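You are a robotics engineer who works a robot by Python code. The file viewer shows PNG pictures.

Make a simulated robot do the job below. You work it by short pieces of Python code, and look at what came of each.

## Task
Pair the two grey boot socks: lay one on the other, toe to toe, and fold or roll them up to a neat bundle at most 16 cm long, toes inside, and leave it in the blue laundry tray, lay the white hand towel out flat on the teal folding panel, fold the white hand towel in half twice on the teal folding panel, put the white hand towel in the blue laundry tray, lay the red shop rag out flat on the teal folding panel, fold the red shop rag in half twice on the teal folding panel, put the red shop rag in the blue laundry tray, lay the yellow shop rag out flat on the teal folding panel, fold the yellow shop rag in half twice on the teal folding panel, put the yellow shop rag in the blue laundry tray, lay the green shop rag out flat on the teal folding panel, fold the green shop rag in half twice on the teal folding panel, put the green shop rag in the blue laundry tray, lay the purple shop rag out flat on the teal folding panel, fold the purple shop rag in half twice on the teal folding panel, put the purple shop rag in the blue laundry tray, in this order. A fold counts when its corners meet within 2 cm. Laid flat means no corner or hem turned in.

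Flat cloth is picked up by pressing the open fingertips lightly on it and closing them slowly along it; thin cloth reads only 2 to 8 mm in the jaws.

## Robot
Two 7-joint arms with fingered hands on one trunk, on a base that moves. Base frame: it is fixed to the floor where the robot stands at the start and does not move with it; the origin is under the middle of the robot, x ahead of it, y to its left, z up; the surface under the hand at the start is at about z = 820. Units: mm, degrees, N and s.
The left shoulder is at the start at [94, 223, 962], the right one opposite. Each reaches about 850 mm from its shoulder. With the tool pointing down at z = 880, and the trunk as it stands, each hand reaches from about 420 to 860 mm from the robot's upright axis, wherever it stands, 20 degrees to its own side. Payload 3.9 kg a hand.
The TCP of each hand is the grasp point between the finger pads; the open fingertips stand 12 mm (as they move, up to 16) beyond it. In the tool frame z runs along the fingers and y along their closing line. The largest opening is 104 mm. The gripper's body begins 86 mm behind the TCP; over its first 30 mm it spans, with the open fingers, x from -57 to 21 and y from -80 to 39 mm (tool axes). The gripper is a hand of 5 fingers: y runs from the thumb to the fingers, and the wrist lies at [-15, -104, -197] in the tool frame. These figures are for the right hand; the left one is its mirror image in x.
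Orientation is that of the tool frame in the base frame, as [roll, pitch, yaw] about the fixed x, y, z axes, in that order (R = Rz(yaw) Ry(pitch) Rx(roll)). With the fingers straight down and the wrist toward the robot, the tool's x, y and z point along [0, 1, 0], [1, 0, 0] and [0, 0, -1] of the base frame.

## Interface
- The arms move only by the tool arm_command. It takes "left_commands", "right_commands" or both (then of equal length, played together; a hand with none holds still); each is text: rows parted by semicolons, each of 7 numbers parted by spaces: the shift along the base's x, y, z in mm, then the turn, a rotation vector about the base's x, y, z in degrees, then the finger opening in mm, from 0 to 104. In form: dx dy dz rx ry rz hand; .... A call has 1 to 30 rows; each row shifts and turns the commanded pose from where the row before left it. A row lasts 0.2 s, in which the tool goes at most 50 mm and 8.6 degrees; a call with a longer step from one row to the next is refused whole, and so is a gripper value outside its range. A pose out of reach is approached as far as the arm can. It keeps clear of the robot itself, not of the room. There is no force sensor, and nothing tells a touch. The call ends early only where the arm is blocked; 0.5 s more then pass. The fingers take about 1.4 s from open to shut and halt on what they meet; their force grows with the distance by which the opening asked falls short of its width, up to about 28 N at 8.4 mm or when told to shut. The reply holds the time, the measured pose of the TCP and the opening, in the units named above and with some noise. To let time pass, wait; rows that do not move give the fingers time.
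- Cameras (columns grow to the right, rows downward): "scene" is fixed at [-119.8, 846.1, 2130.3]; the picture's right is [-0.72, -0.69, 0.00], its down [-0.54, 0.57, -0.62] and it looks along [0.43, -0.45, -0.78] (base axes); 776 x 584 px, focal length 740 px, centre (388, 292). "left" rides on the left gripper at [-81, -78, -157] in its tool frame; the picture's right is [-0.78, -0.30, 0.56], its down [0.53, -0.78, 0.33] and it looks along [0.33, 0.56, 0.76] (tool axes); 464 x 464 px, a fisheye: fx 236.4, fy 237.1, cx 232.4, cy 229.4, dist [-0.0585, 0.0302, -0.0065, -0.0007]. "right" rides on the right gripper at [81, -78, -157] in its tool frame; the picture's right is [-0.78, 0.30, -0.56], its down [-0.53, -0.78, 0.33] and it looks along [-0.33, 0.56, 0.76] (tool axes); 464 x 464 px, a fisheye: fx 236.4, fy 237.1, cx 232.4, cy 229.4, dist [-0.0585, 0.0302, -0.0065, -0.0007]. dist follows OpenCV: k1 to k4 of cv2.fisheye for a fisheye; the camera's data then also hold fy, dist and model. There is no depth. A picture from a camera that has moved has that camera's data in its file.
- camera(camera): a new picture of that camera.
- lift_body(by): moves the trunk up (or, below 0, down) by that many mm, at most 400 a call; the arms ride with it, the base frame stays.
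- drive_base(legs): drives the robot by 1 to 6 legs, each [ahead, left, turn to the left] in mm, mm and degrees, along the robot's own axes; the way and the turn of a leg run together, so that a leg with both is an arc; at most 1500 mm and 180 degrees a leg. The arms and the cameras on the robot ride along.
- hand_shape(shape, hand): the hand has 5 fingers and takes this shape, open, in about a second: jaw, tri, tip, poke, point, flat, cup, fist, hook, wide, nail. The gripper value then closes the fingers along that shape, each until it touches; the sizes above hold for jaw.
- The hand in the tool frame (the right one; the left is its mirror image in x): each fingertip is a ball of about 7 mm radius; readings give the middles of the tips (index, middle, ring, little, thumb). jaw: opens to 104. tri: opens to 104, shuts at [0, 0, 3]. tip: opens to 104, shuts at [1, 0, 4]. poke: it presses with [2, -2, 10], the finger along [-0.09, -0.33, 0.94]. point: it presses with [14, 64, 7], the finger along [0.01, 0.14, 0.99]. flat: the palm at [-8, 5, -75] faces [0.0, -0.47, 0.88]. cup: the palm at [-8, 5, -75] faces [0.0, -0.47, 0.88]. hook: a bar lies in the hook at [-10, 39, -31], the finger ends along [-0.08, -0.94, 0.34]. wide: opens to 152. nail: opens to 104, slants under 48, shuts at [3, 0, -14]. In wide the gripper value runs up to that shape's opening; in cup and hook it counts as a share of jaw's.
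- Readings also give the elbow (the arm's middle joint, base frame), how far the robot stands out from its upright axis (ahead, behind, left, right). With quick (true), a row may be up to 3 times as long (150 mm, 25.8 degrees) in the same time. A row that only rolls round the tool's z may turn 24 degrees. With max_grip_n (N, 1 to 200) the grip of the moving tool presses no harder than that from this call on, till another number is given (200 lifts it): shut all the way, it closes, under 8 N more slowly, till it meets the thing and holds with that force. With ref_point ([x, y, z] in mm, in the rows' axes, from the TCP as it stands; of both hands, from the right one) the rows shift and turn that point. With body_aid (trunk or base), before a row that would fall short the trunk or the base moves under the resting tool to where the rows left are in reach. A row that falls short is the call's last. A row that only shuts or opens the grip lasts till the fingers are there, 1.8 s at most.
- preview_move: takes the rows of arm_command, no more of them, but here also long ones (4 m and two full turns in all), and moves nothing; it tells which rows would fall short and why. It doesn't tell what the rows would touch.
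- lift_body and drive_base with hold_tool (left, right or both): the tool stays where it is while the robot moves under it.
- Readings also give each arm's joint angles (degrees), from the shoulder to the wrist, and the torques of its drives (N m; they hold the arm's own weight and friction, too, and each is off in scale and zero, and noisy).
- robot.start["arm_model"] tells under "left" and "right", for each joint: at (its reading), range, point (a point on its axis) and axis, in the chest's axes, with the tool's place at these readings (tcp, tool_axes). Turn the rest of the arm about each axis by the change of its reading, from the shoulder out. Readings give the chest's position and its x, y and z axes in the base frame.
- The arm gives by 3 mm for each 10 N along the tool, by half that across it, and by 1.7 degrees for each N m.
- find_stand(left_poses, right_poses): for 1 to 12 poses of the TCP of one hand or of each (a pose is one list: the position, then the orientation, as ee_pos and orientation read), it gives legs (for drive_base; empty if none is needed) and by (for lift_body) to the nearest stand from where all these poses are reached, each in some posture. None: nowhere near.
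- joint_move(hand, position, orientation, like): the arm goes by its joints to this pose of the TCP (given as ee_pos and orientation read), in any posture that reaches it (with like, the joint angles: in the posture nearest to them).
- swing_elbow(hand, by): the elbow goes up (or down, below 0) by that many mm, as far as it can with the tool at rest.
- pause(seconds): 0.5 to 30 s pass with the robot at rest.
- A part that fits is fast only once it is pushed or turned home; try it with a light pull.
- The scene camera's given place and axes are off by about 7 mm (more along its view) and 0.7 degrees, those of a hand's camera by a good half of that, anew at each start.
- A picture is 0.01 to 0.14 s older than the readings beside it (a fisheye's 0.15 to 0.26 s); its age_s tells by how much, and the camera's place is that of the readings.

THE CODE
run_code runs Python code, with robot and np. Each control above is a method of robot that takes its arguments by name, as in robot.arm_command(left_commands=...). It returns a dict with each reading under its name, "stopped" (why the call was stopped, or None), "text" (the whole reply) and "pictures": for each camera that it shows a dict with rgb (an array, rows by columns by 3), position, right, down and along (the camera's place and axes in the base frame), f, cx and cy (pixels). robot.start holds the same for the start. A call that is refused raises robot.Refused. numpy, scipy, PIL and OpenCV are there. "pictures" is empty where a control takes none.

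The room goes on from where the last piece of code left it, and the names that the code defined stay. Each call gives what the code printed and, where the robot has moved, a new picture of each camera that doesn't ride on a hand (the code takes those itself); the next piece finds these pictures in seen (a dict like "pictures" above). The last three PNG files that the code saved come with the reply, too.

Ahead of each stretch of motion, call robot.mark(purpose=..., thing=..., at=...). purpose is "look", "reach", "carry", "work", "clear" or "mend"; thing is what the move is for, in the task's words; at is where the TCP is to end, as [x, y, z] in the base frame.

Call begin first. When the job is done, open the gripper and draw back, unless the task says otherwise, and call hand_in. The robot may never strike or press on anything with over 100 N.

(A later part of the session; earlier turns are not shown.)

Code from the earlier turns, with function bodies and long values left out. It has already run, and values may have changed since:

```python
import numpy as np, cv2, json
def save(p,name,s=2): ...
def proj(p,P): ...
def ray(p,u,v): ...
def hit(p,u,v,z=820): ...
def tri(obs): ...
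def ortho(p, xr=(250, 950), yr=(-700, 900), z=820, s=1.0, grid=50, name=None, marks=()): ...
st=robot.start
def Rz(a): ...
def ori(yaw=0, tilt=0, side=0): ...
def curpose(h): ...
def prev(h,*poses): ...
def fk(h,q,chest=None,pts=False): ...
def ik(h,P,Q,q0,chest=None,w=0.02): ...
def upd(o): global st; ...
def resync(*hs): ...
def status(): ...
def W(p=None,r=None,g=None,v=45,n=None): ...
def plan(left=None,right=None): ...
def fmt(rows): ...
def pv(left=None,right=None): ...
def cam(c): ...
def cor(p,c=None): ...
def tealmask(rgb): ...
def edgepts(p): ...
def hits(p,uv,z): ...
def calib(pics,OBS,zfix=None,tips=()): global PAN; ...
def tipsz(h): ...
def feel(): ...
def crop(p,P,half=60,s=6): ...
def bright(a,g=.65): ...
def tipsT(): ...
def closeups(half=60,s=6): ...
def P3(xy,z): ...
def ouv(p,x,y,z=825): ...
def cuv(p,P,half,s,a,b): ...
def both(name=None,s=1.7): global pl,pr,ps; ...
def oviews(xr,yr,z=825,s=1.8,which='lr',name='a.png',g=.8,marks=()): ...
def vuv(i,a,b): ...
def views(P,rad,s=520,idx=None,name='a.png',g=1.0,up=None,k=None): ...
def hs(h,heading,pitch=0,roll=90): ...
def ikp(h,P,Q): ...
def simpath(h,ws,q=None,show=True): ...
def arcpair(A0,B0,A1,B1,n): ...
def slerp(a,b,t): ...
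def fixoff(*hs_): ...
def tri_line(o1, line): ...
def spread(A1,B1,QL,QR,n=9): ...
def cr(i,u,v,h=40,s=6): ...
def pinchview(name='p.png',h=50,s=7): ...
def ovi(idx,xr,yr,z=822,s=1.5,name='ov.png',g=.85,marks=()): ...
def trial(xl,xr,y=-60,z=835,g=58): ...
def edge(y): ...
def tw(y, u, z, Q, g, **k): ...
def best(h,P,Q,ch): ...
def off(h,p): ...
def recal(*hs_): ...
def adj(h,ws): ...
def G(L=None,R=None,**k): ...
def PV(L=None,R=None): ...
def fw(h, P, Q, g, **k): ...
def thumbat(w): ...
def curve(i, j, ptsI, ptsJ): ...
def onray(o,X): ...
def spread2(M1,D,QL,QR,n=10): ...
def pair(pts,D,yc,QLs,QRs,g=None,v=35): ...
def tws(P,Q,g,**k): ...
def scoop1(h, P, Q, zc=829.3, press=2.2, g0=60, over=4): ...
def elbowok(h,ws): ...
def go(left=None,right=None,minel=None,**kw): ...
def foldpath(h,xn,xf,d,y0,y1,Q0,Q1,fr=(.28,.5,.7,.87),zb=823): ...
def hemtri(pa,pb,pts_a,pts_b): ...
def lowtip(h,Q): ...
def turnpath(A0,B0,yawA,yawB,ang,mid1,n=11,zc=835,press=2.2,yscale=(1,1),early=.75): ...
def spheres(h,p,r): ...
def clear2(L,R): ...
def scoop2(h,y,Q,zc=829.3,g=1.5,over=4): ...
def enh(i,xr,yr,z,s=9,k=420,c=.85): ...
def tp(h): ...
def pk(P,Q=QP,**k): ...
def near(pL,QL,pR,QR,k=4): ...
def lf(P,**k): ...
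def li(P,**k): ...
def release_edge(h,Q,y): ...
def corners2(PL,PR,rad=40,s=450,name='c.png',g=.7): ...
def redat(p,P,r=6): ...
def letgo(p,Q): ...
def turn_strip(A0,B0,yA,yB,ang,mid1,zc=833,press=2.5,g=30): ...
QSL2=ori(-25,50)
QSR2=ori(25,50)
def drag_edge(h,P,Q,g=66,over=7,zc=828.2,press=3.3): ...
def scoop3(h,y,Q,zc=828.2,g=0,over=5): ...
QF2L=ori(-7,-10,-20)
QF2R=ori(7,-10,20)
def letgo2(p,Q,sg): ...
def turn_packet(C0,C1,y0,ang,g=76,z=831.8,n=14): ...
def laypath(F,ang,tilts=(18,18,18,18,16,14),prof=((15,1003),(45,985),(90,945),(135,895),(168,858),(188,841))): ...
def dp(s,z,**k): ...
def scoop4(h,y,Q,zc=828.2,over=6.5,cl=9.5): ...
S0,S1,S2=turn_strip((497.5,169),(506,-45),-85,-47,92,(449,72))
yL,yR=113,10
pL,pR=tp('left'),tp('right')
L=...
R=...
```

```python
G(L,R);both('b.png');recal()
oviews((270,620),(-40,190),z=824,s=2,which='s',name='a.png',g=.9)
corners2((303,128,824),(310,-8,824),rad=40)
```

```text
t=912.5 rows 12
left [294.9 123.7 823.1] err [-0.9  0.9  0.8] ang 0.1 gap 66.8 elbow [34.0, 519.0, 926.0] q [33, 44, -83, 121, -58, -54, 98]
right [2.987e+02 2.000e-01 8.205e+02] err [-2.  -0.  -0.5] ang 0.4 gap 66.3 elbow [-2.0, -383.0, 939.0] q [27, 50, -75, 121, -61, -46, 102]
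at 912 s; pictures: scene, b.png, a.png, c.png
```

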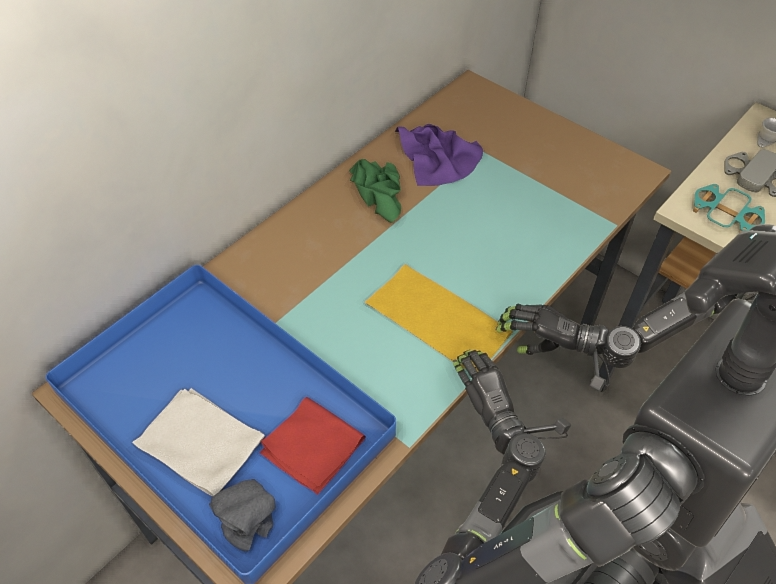

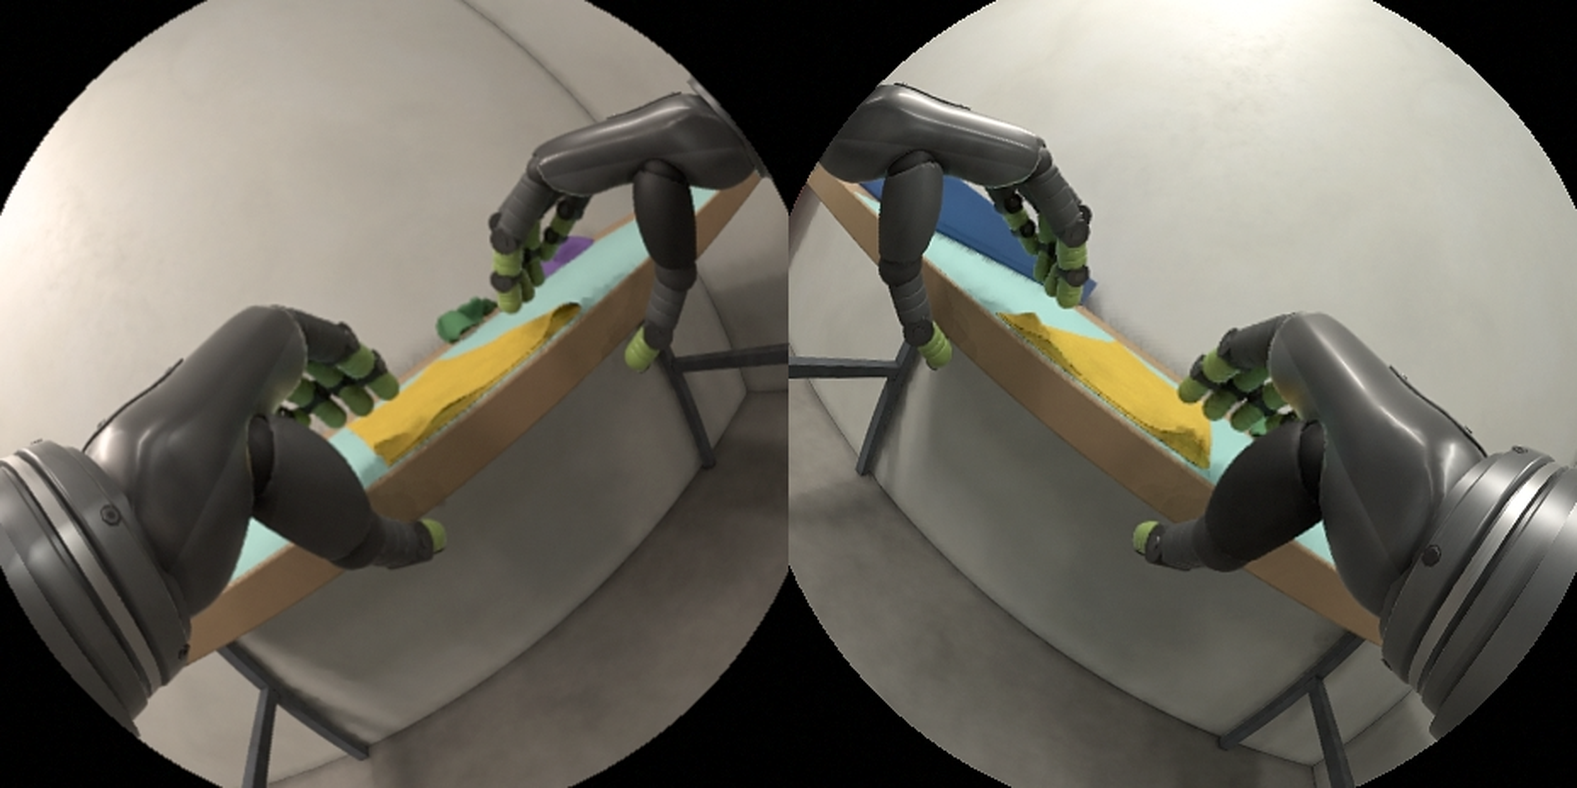

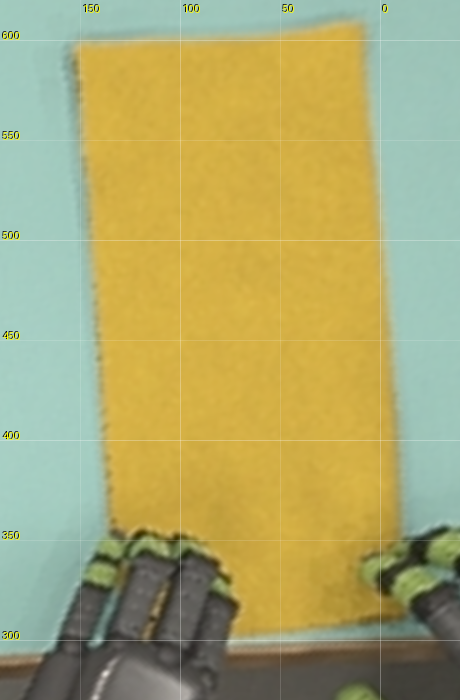

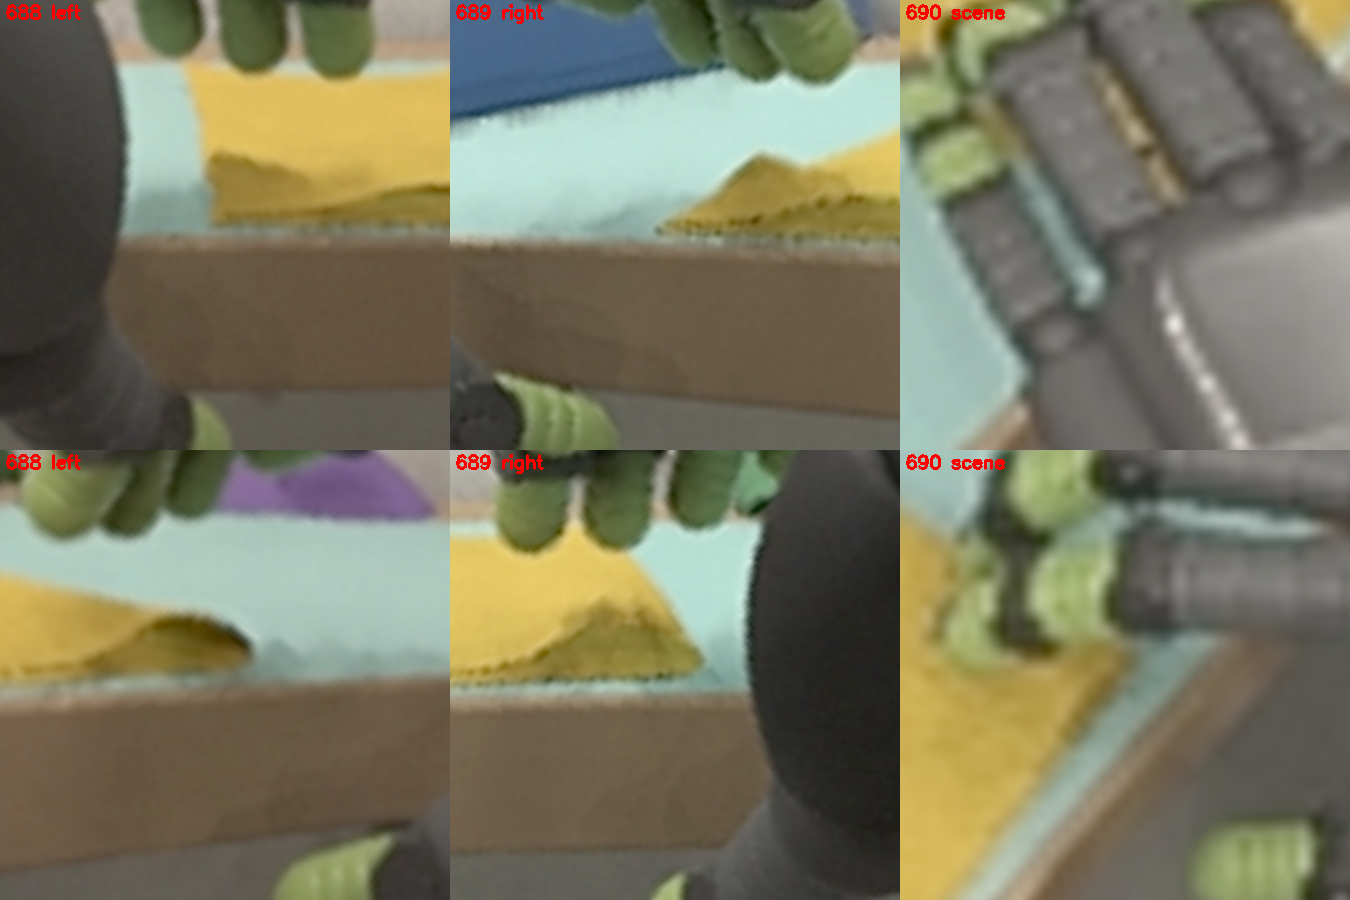

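```python
NR=tri([vuv(688,252,660),vuv(689,703,662)])
views((303,128,824),40,s=450,name='c.png',g=.7,k=3);NL=tri([vuv(688,215,224),vuv(689,660,232)]);print(NL,NR)
yL,yR=114,10
xL=NL[0][0]+1+26;xR=NR[0][0]-1+26
print(xL,xR)
assert 322<xL<333 and 329<xR<340
robot.mark(purpose='work',thing='yellow shop rag',at=[272,123,800])
L=drag_edge('left',(xL,yL),QSL2,over=7,zc=828.8);R=drag_edge('right',(xR,yR),QSR2,over=7,zc=828.8)
print(PV(L,R))
G(L,R,quiet=True);both('b.png');feel()
corners2((edge(yL),yL,822),(edge(yR),yR,822))
oviews((270,620),(-40,190),z=824,s=2,which='s',name='a.png',g=.9)
```

```text
(array([300.8, 129.6, 823.8]), [0.8, 0.8]) (array([309. , -13. , 826.6]), [0.1, 0.1])
327.8 334.0
left maxerr 0 min elbow z 916 min wrist z 843 q [28, 43, -83, 119, -64, -53, 101] elbow [11.0, 516.0, 916.0] wrist [80.0, 230.0, 843.0]
right maxerr 0 min elbow z 930 min wrist z 844 q [22, 49, -75, 119, -68, -46, 105] elbow [-20.0, -377.0, 930.0] wrist [85.0, -106.0, 844.0]
every row is in reach
left cmdz 796.2 z 798.0 tips [819.8 820.3 822.  832.4 757.5] gap 67.5 tq [5.2, 4.16, 2.26, 4.88, -0.33, 0.27, 0.01]
right cmdz 797.5 z 799.7 tips [821.7 821.8 823.9 832.9 758.5] gap 66.6 tq [3.57, 5.59, 3.52, 4.03, -0.29, -0.04, -0.02]
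at 914 s; pictures: scene, b.png, c.png, a.png
```

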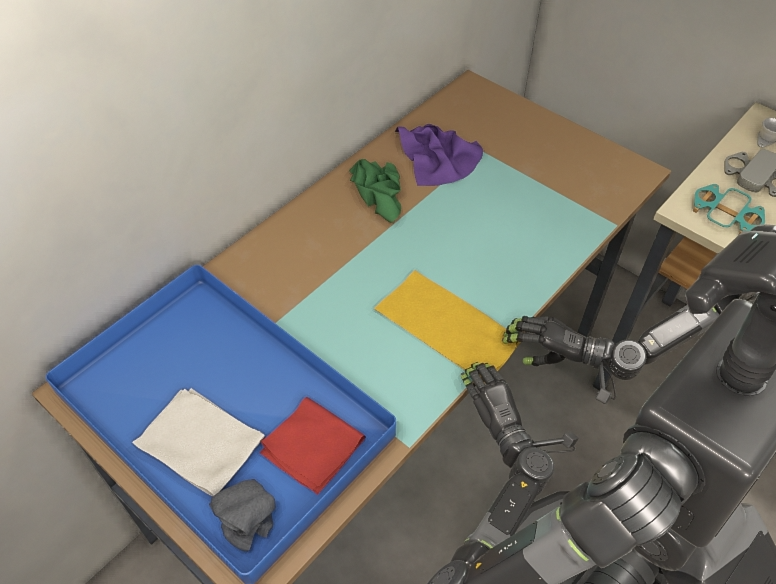

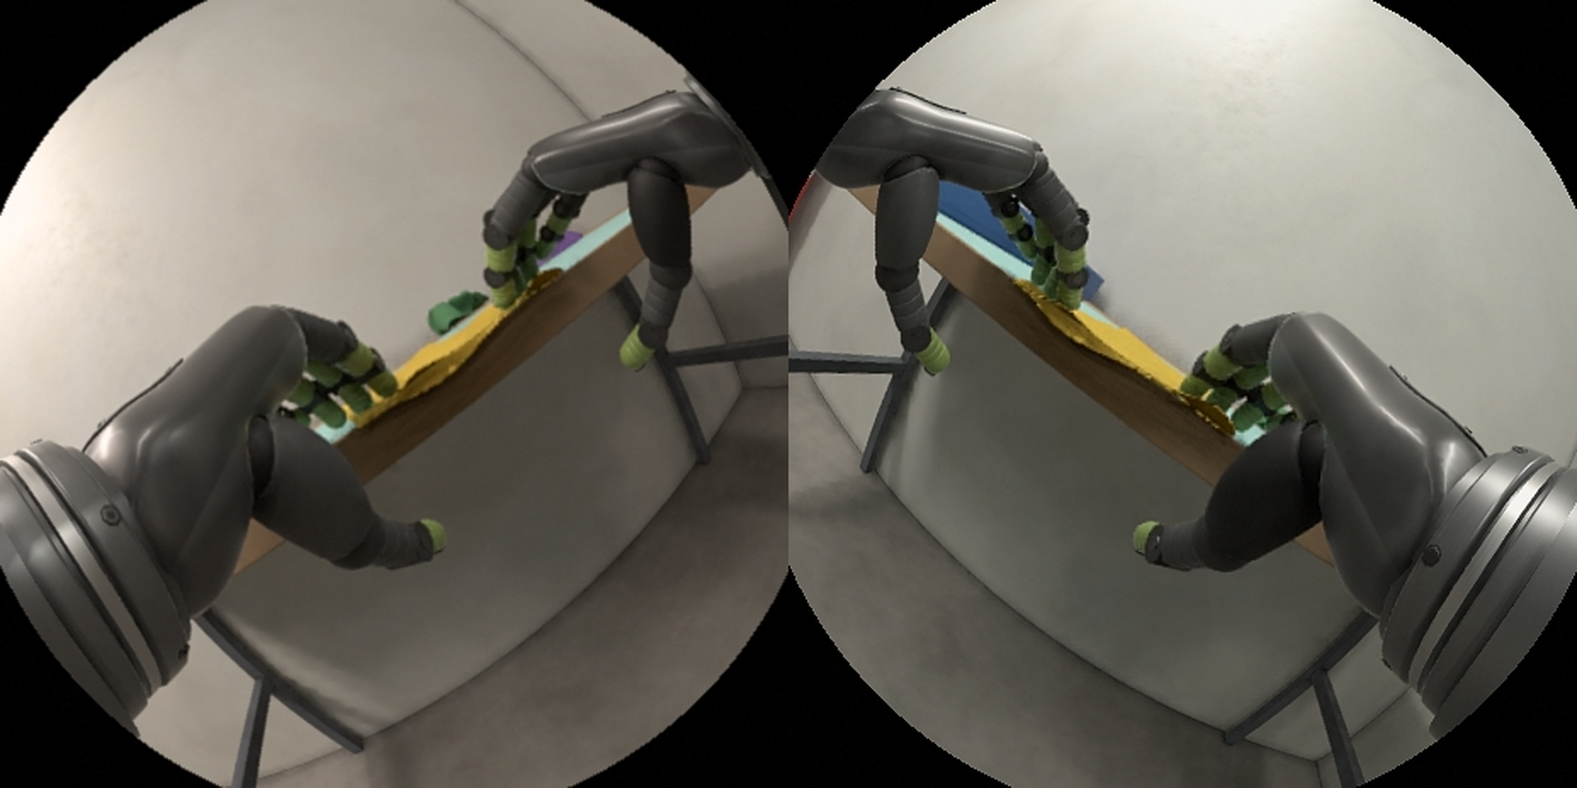

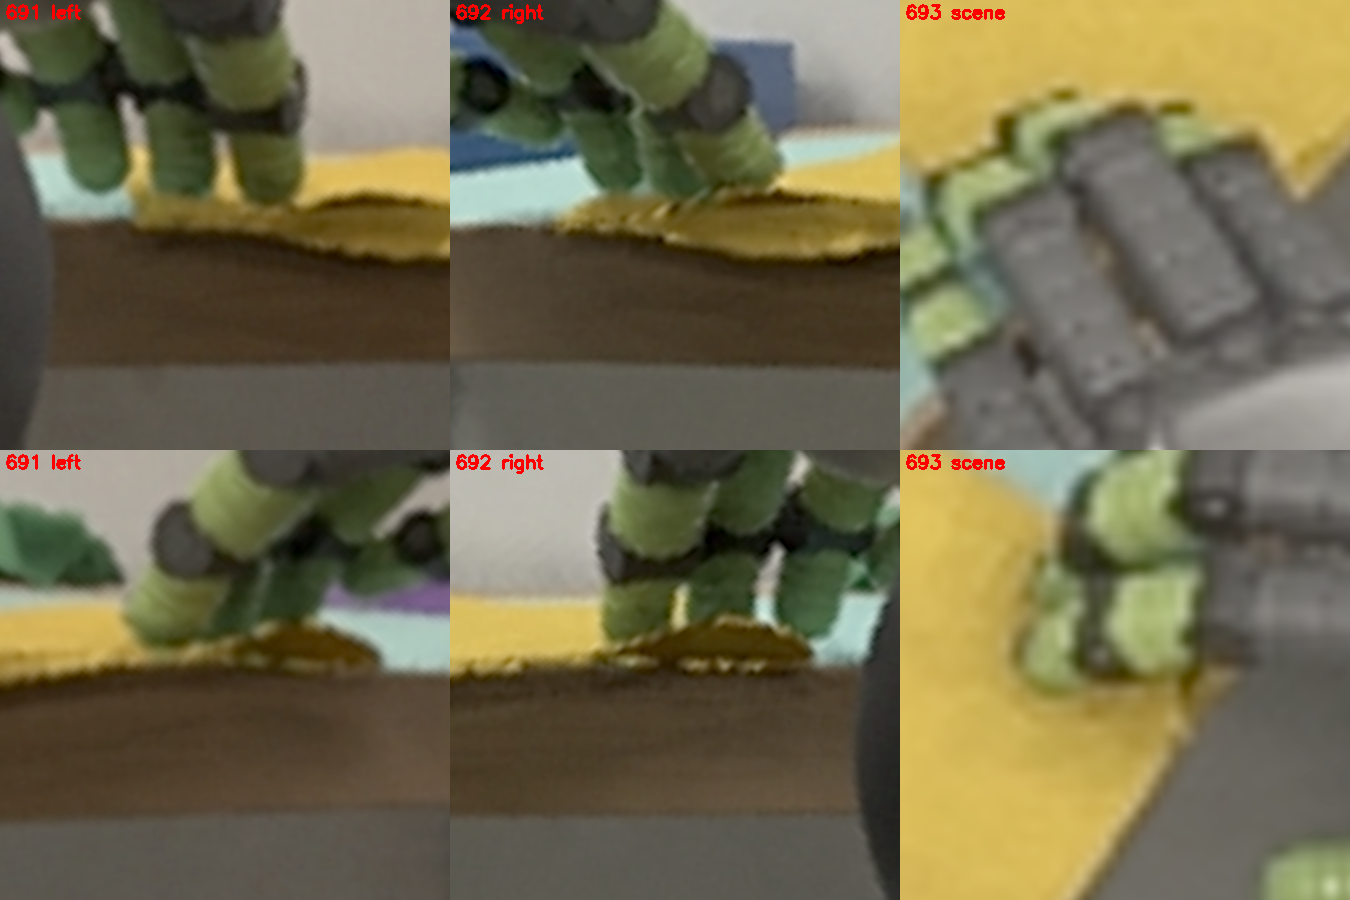

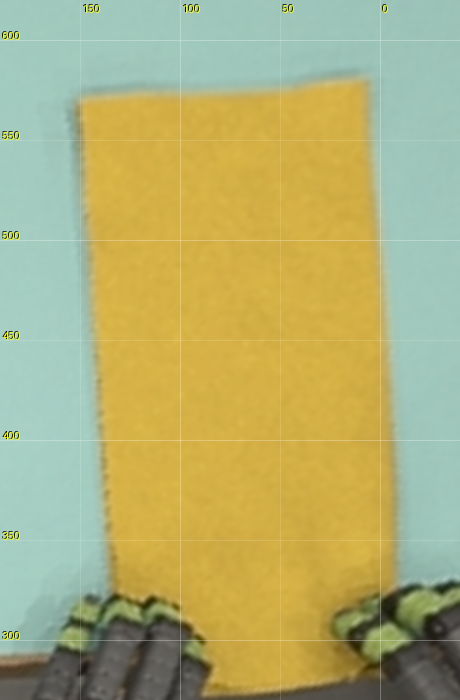

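```python
robot.mark(purpose='work',thing='yellow shop rag',at=[295,116,855])
L=scoop4('left',yL,QSL2,zc=829,over=7,cl=10);R=scoop4('right',yR,QSR2,zc=829,over=7,cl=10)
print(PV(L,R),clear2(L,R))
L+=[W(L[3]['p']+[10,0,24],QSL2,0,n=2)];R+=[W(R[3]['p']+[10,0,24],QSR2,0,n=2)]
G(L,R,quiet=True);both('b.png');print(st['left_fingertips'],st['right_fingertips'])
corners2(tp('left'),tp('right'))
oviews((270,620),(-40,190),z=824,s=2,which='s',name='a.png',g=.9)
```

```text
left maxerr 0 min elbow z 920 min wrist z 849 q [32, 43, -82, 123, -56, -55, 94] elbow [30.0, 514.0, 923.0] wrist [93.0, 221.0, 878.0]
right maxerr 0 min elbow z 932 min wrist z 850 q [26, 49, -73, 124, -58, -47, 97] elbow [-7.0, -376.0, 934.0] wrist [97.0, -97.0, 880.0]
every row is in reach (47, 7)
[[-6.7, 3.8, 4.2], [10.7, 3.5, 4.3], [27.8, -0.4, 1.0], [42.8, 1.2, -12.2], [-0.5, -9.1, 3.3]] [[5.9, 4.1, 4.7], [-10.5, 2.7, 4.6], [-27.8, 0.0, 0.8], [-43.0, 2.2, -11.8], [0.2, -7.6, 4.3]]
at 918 s; pictures: scene, b.png, c.png, a.png
```

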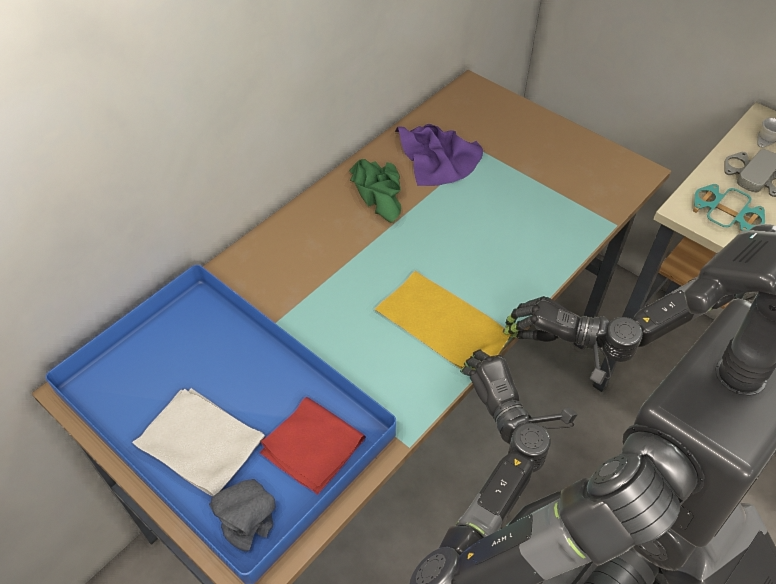

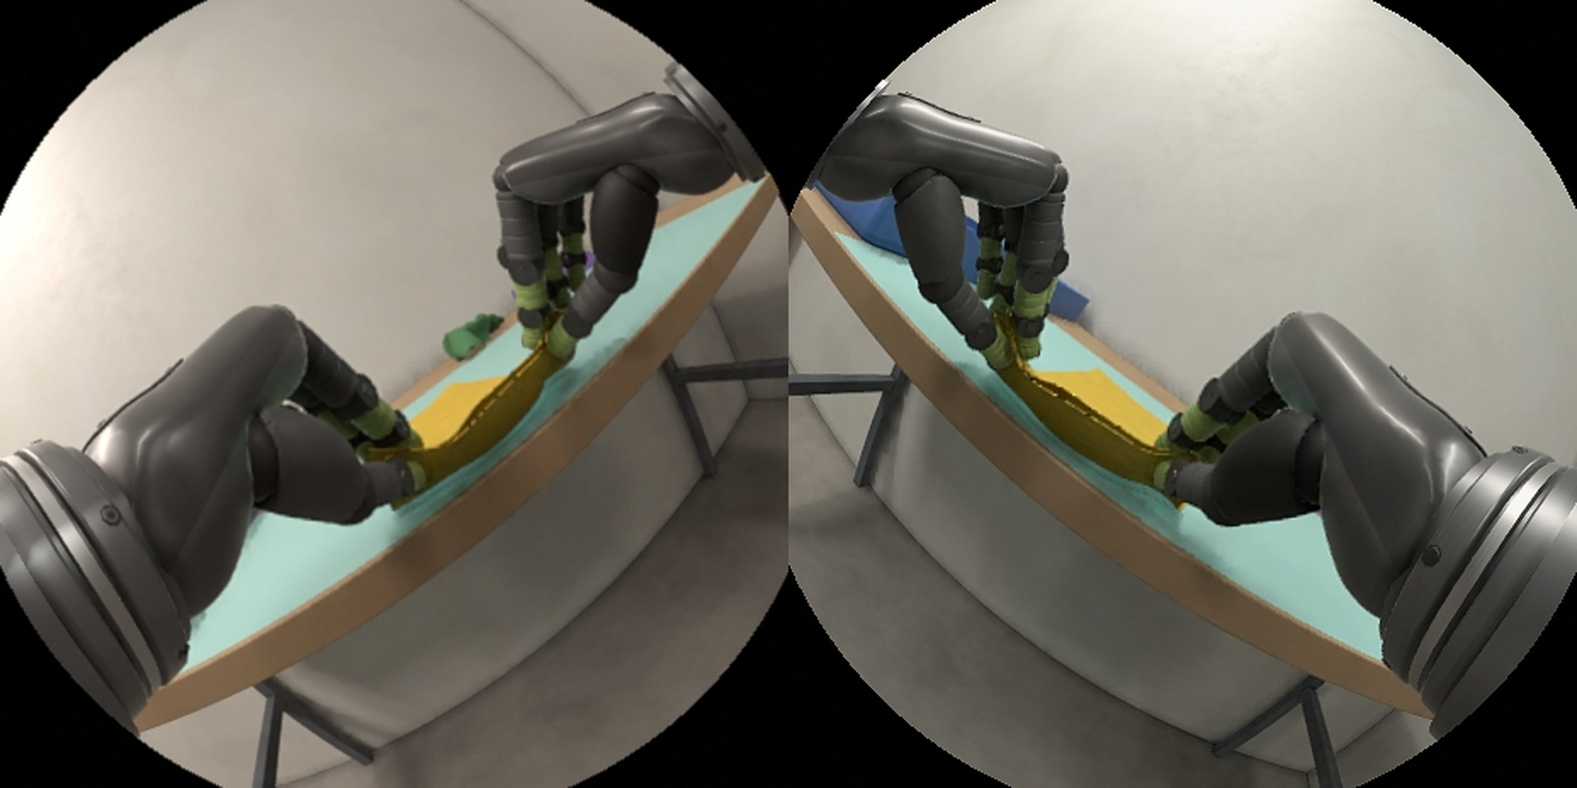

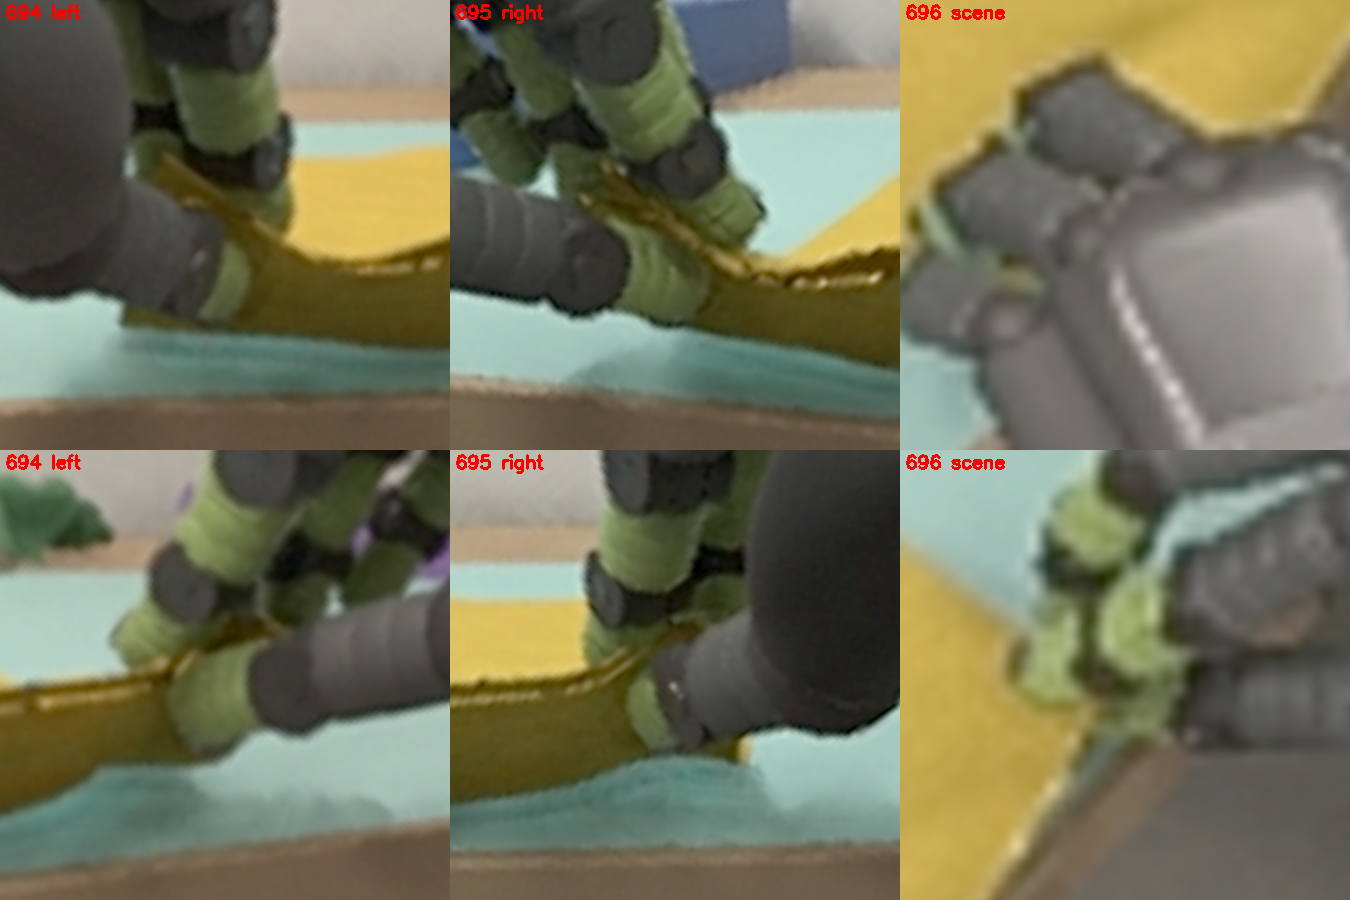

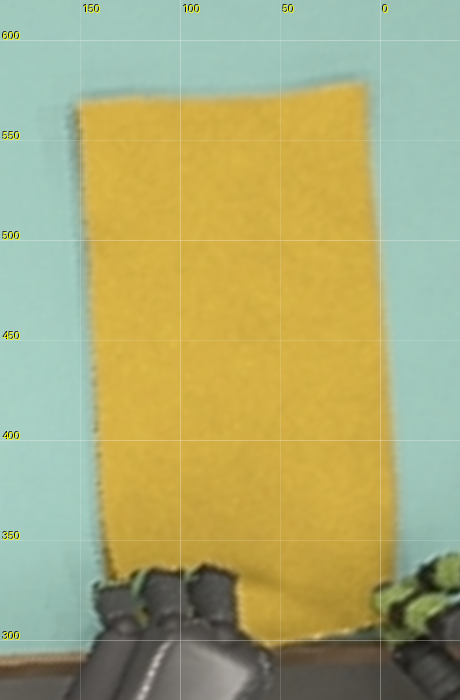

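```python
pL,pR=tp('left'),tp('right');print(pL,pR)
eL=np.array([543,pL[1]+21.5,840.]);eR=np.array([548,pR[1]+22.5,840.])
robot.mark(purpose='work',thing='yellow shop rag',at=list(eL))
def foldpath2(xn,e,y0,Q0,Q1,fr=(.28,.5,.7,.87),zb=824):
    x0=xn;x1=e[0];H=(x1-x0)/2;out=[]
    for f in fr:
        x=x0+(x1-x0)*f;hh=H*(1-abs(2*f-1))+(8 if f<.45 else -4 if f<.55 else 4)
        out.append(W([x,y0+(e[1]-y0)*f,zb+hh+3],slerp(Q0,Q1,min(1,f*1.25)),v=30))
    return out+[W(e,Q1,v=16)]
L=foldpath2(291,eL,pL[1],QSL2,QF2L);R=foldpath2(297,eR,pR[1],QSR2,QF2R)
print([np.round(w['p']) for w in L],PV(L,R),clear2(L,R))
```

```text
[294.00813107 114.80128674 856.45172429] [298.89613107   9.19871326 856.45172429]
left maxerr 0 min elbow z 952 min wrist z 943 q [75, 14, -69, 47, 71, -57, 31] elbow [213.0, 365.0, 1049.0] wrist [482.0, 226.0, 1037.0]
right maxerr 0 min elbow z 962 min wrist z 944 q [76, 11, -69, 44, 71, -57, 29] elbow [214.0, -188.0, 1052.0] wrist [487.0, -58.0, 1039.0]
[array([362., 121., 906.]), array([417., 126., 949.]), array([467., 130., 907.]), array([510., 134., 864.]), array([543., 136., 840.])] every row is in reach (16, 14)
at 918 s; pictures: scene
```

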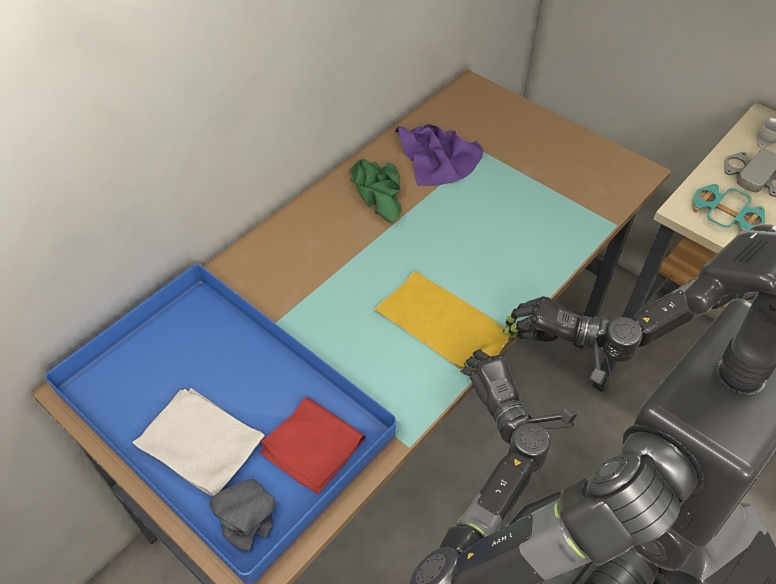

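```python
G(L,R,quiet=True);both('b.png')
oviews((400,620),(-40,190),z=827,s=2.2,which='lrs',name='a.png',g=.9)
```

```text
at 923 s; pictures: scene, b.png, a.png
```

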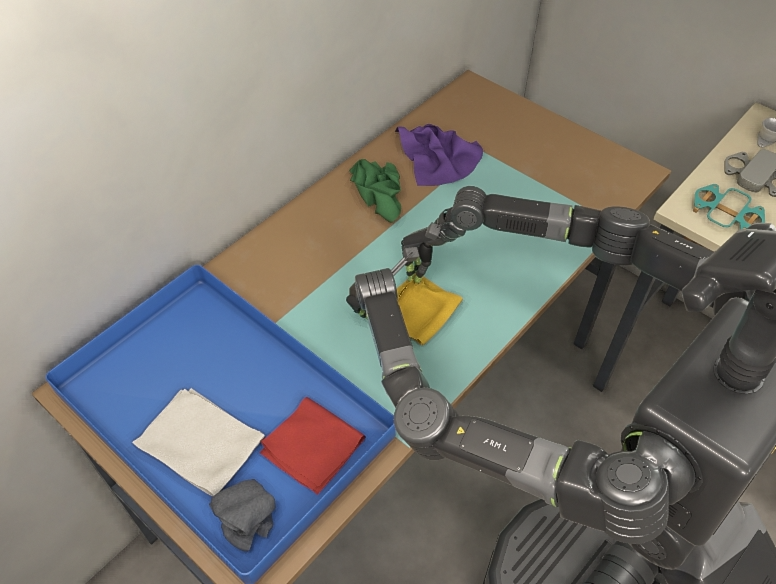

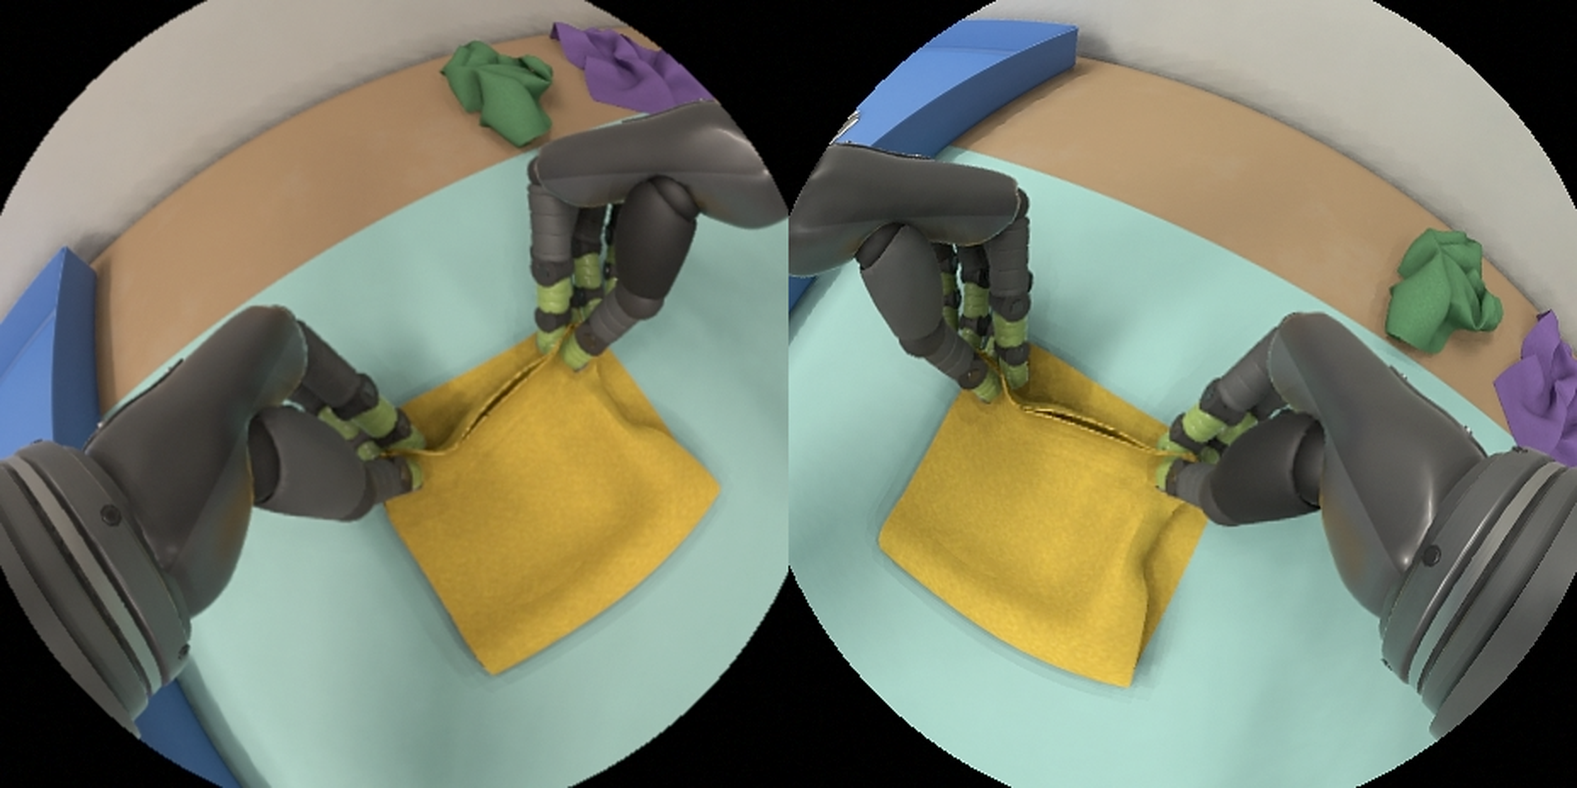

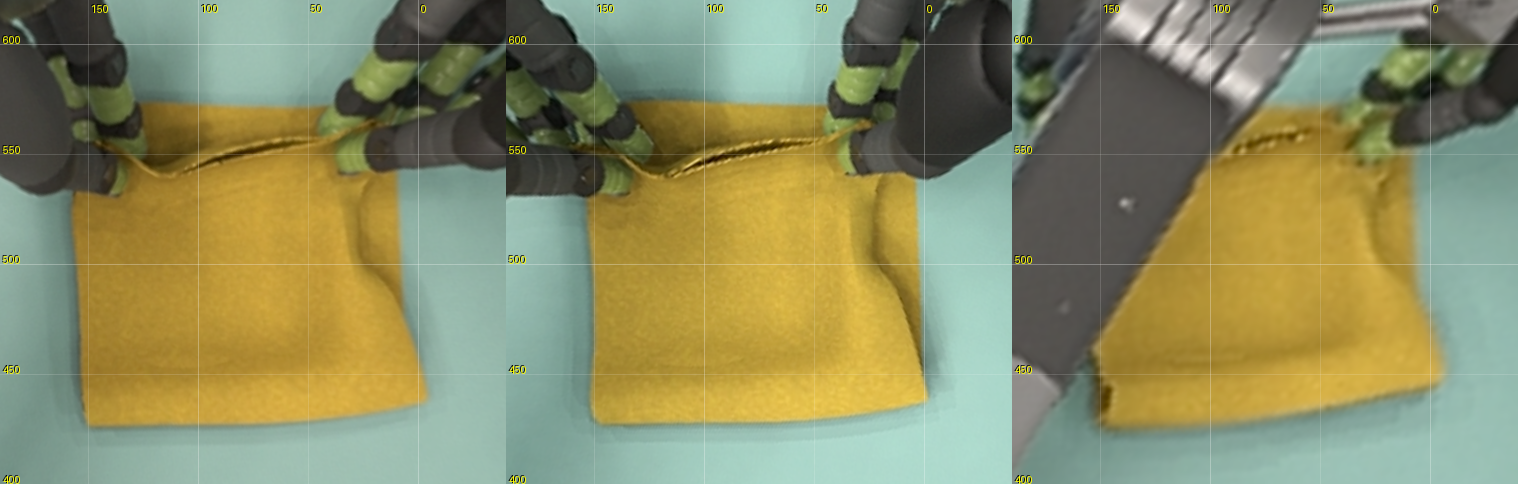

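```python
eL=tp('left')+[4,-5.5,-.5];eR=tp('right')+[1.5,-7.5,0]
G([W(eL,n=2)],[W(eR,n=2)],quiet=True);both()
oviews((400,620),(-40,190),z=827,s=2.2,which='lrs',name='a.png',g=.9)
```

```text
at 924 s; pictures: scene, a.png
```

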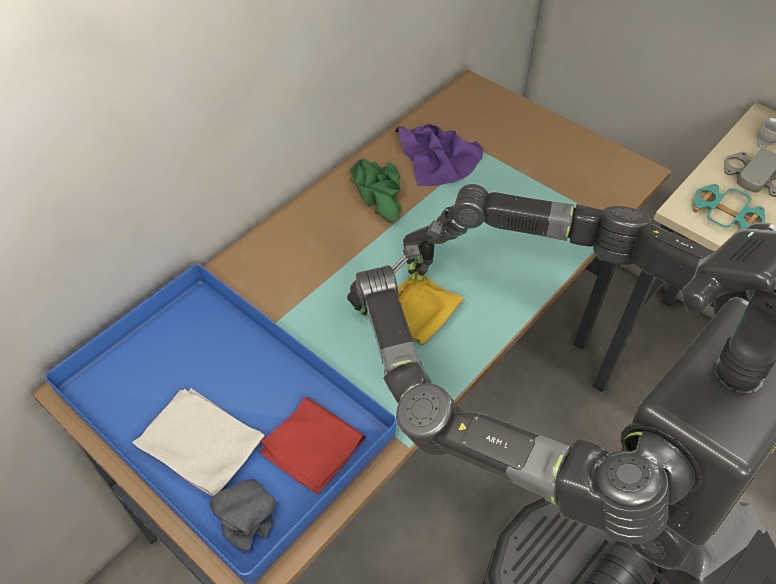

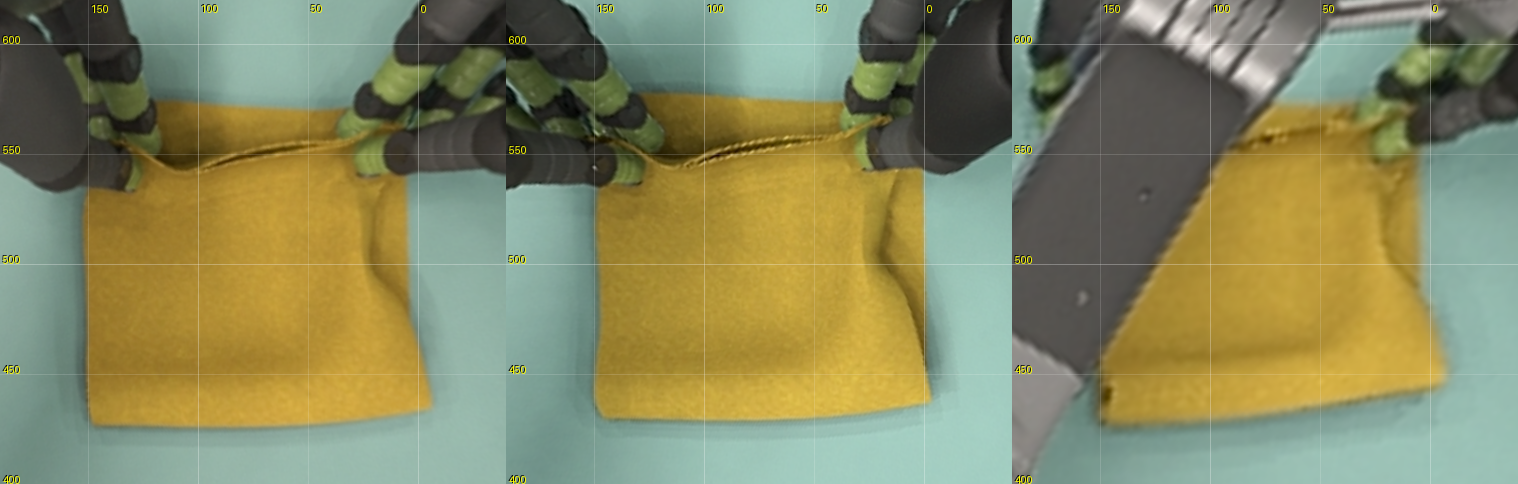

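```python
pL,pR=tp('left'),tp('right')
G([W(pL+[0,0,8],n=1),W(pL+[3,-5,8],n=1),W(pL+[3,-5,2],n=1)],[W(pR+[0,0,8],n=1),W(pR+[-1,-7,8],n=1),W(pR+[-1,-7,3],n=1)],quiet=True);both()
oviews((400,620),(-40,190),z=827,s=2.2,which='lrs',name='a.png',g=.9)
```

```text
at 925 s; pictures: scene, a.png
```

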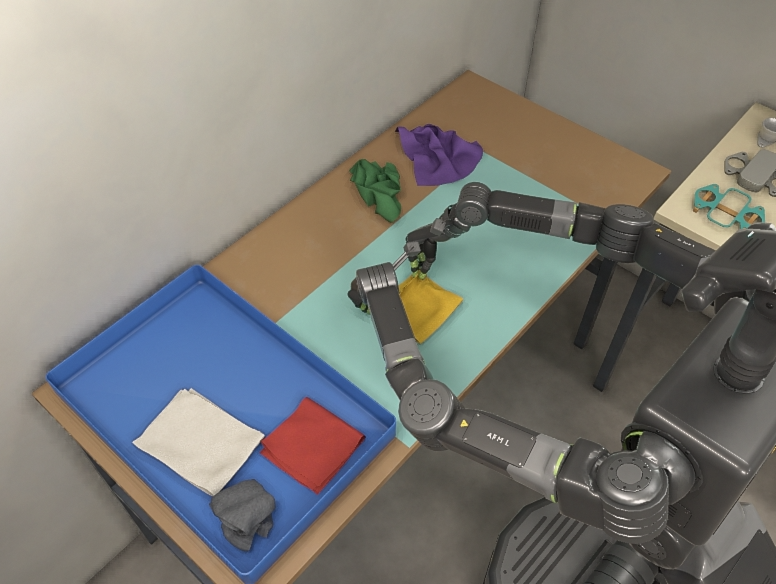

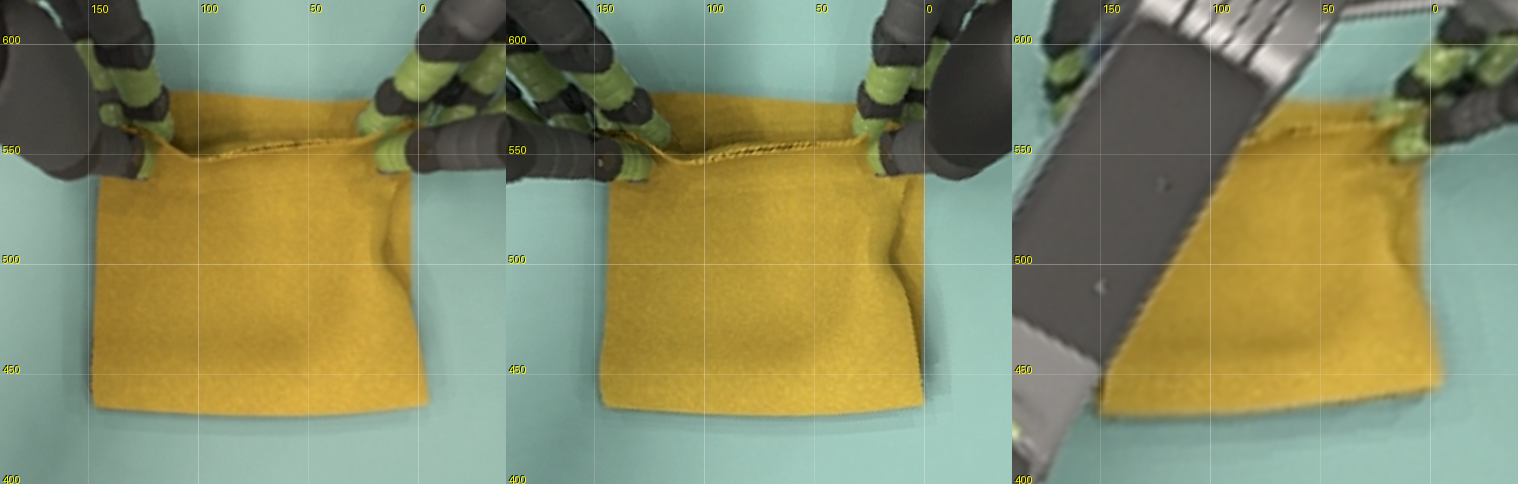

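```python
pL,pR=tp('left')+[4,0,1.5],tp('right')
robot.mark(purpose='clear',thing='yellow shop rag',at=list(pL+[0,18,45]))
G([W(pL,n=1)]+letgo2(pL,QF2L,1),[W(n=1)]+letgo2(pR,QF2R,-1),quiet=True);upd(robot.pause(seconds=1));both('b.png')
oviews((400,620),(-40,190),z=827,s=2.2,which='lrs',name='a.png',g=.9)
corners2((572,140,828),(572,6,830),rad=35)
```

```text
at 928 s; pictures: scene, b.png, a.png, c.png
```

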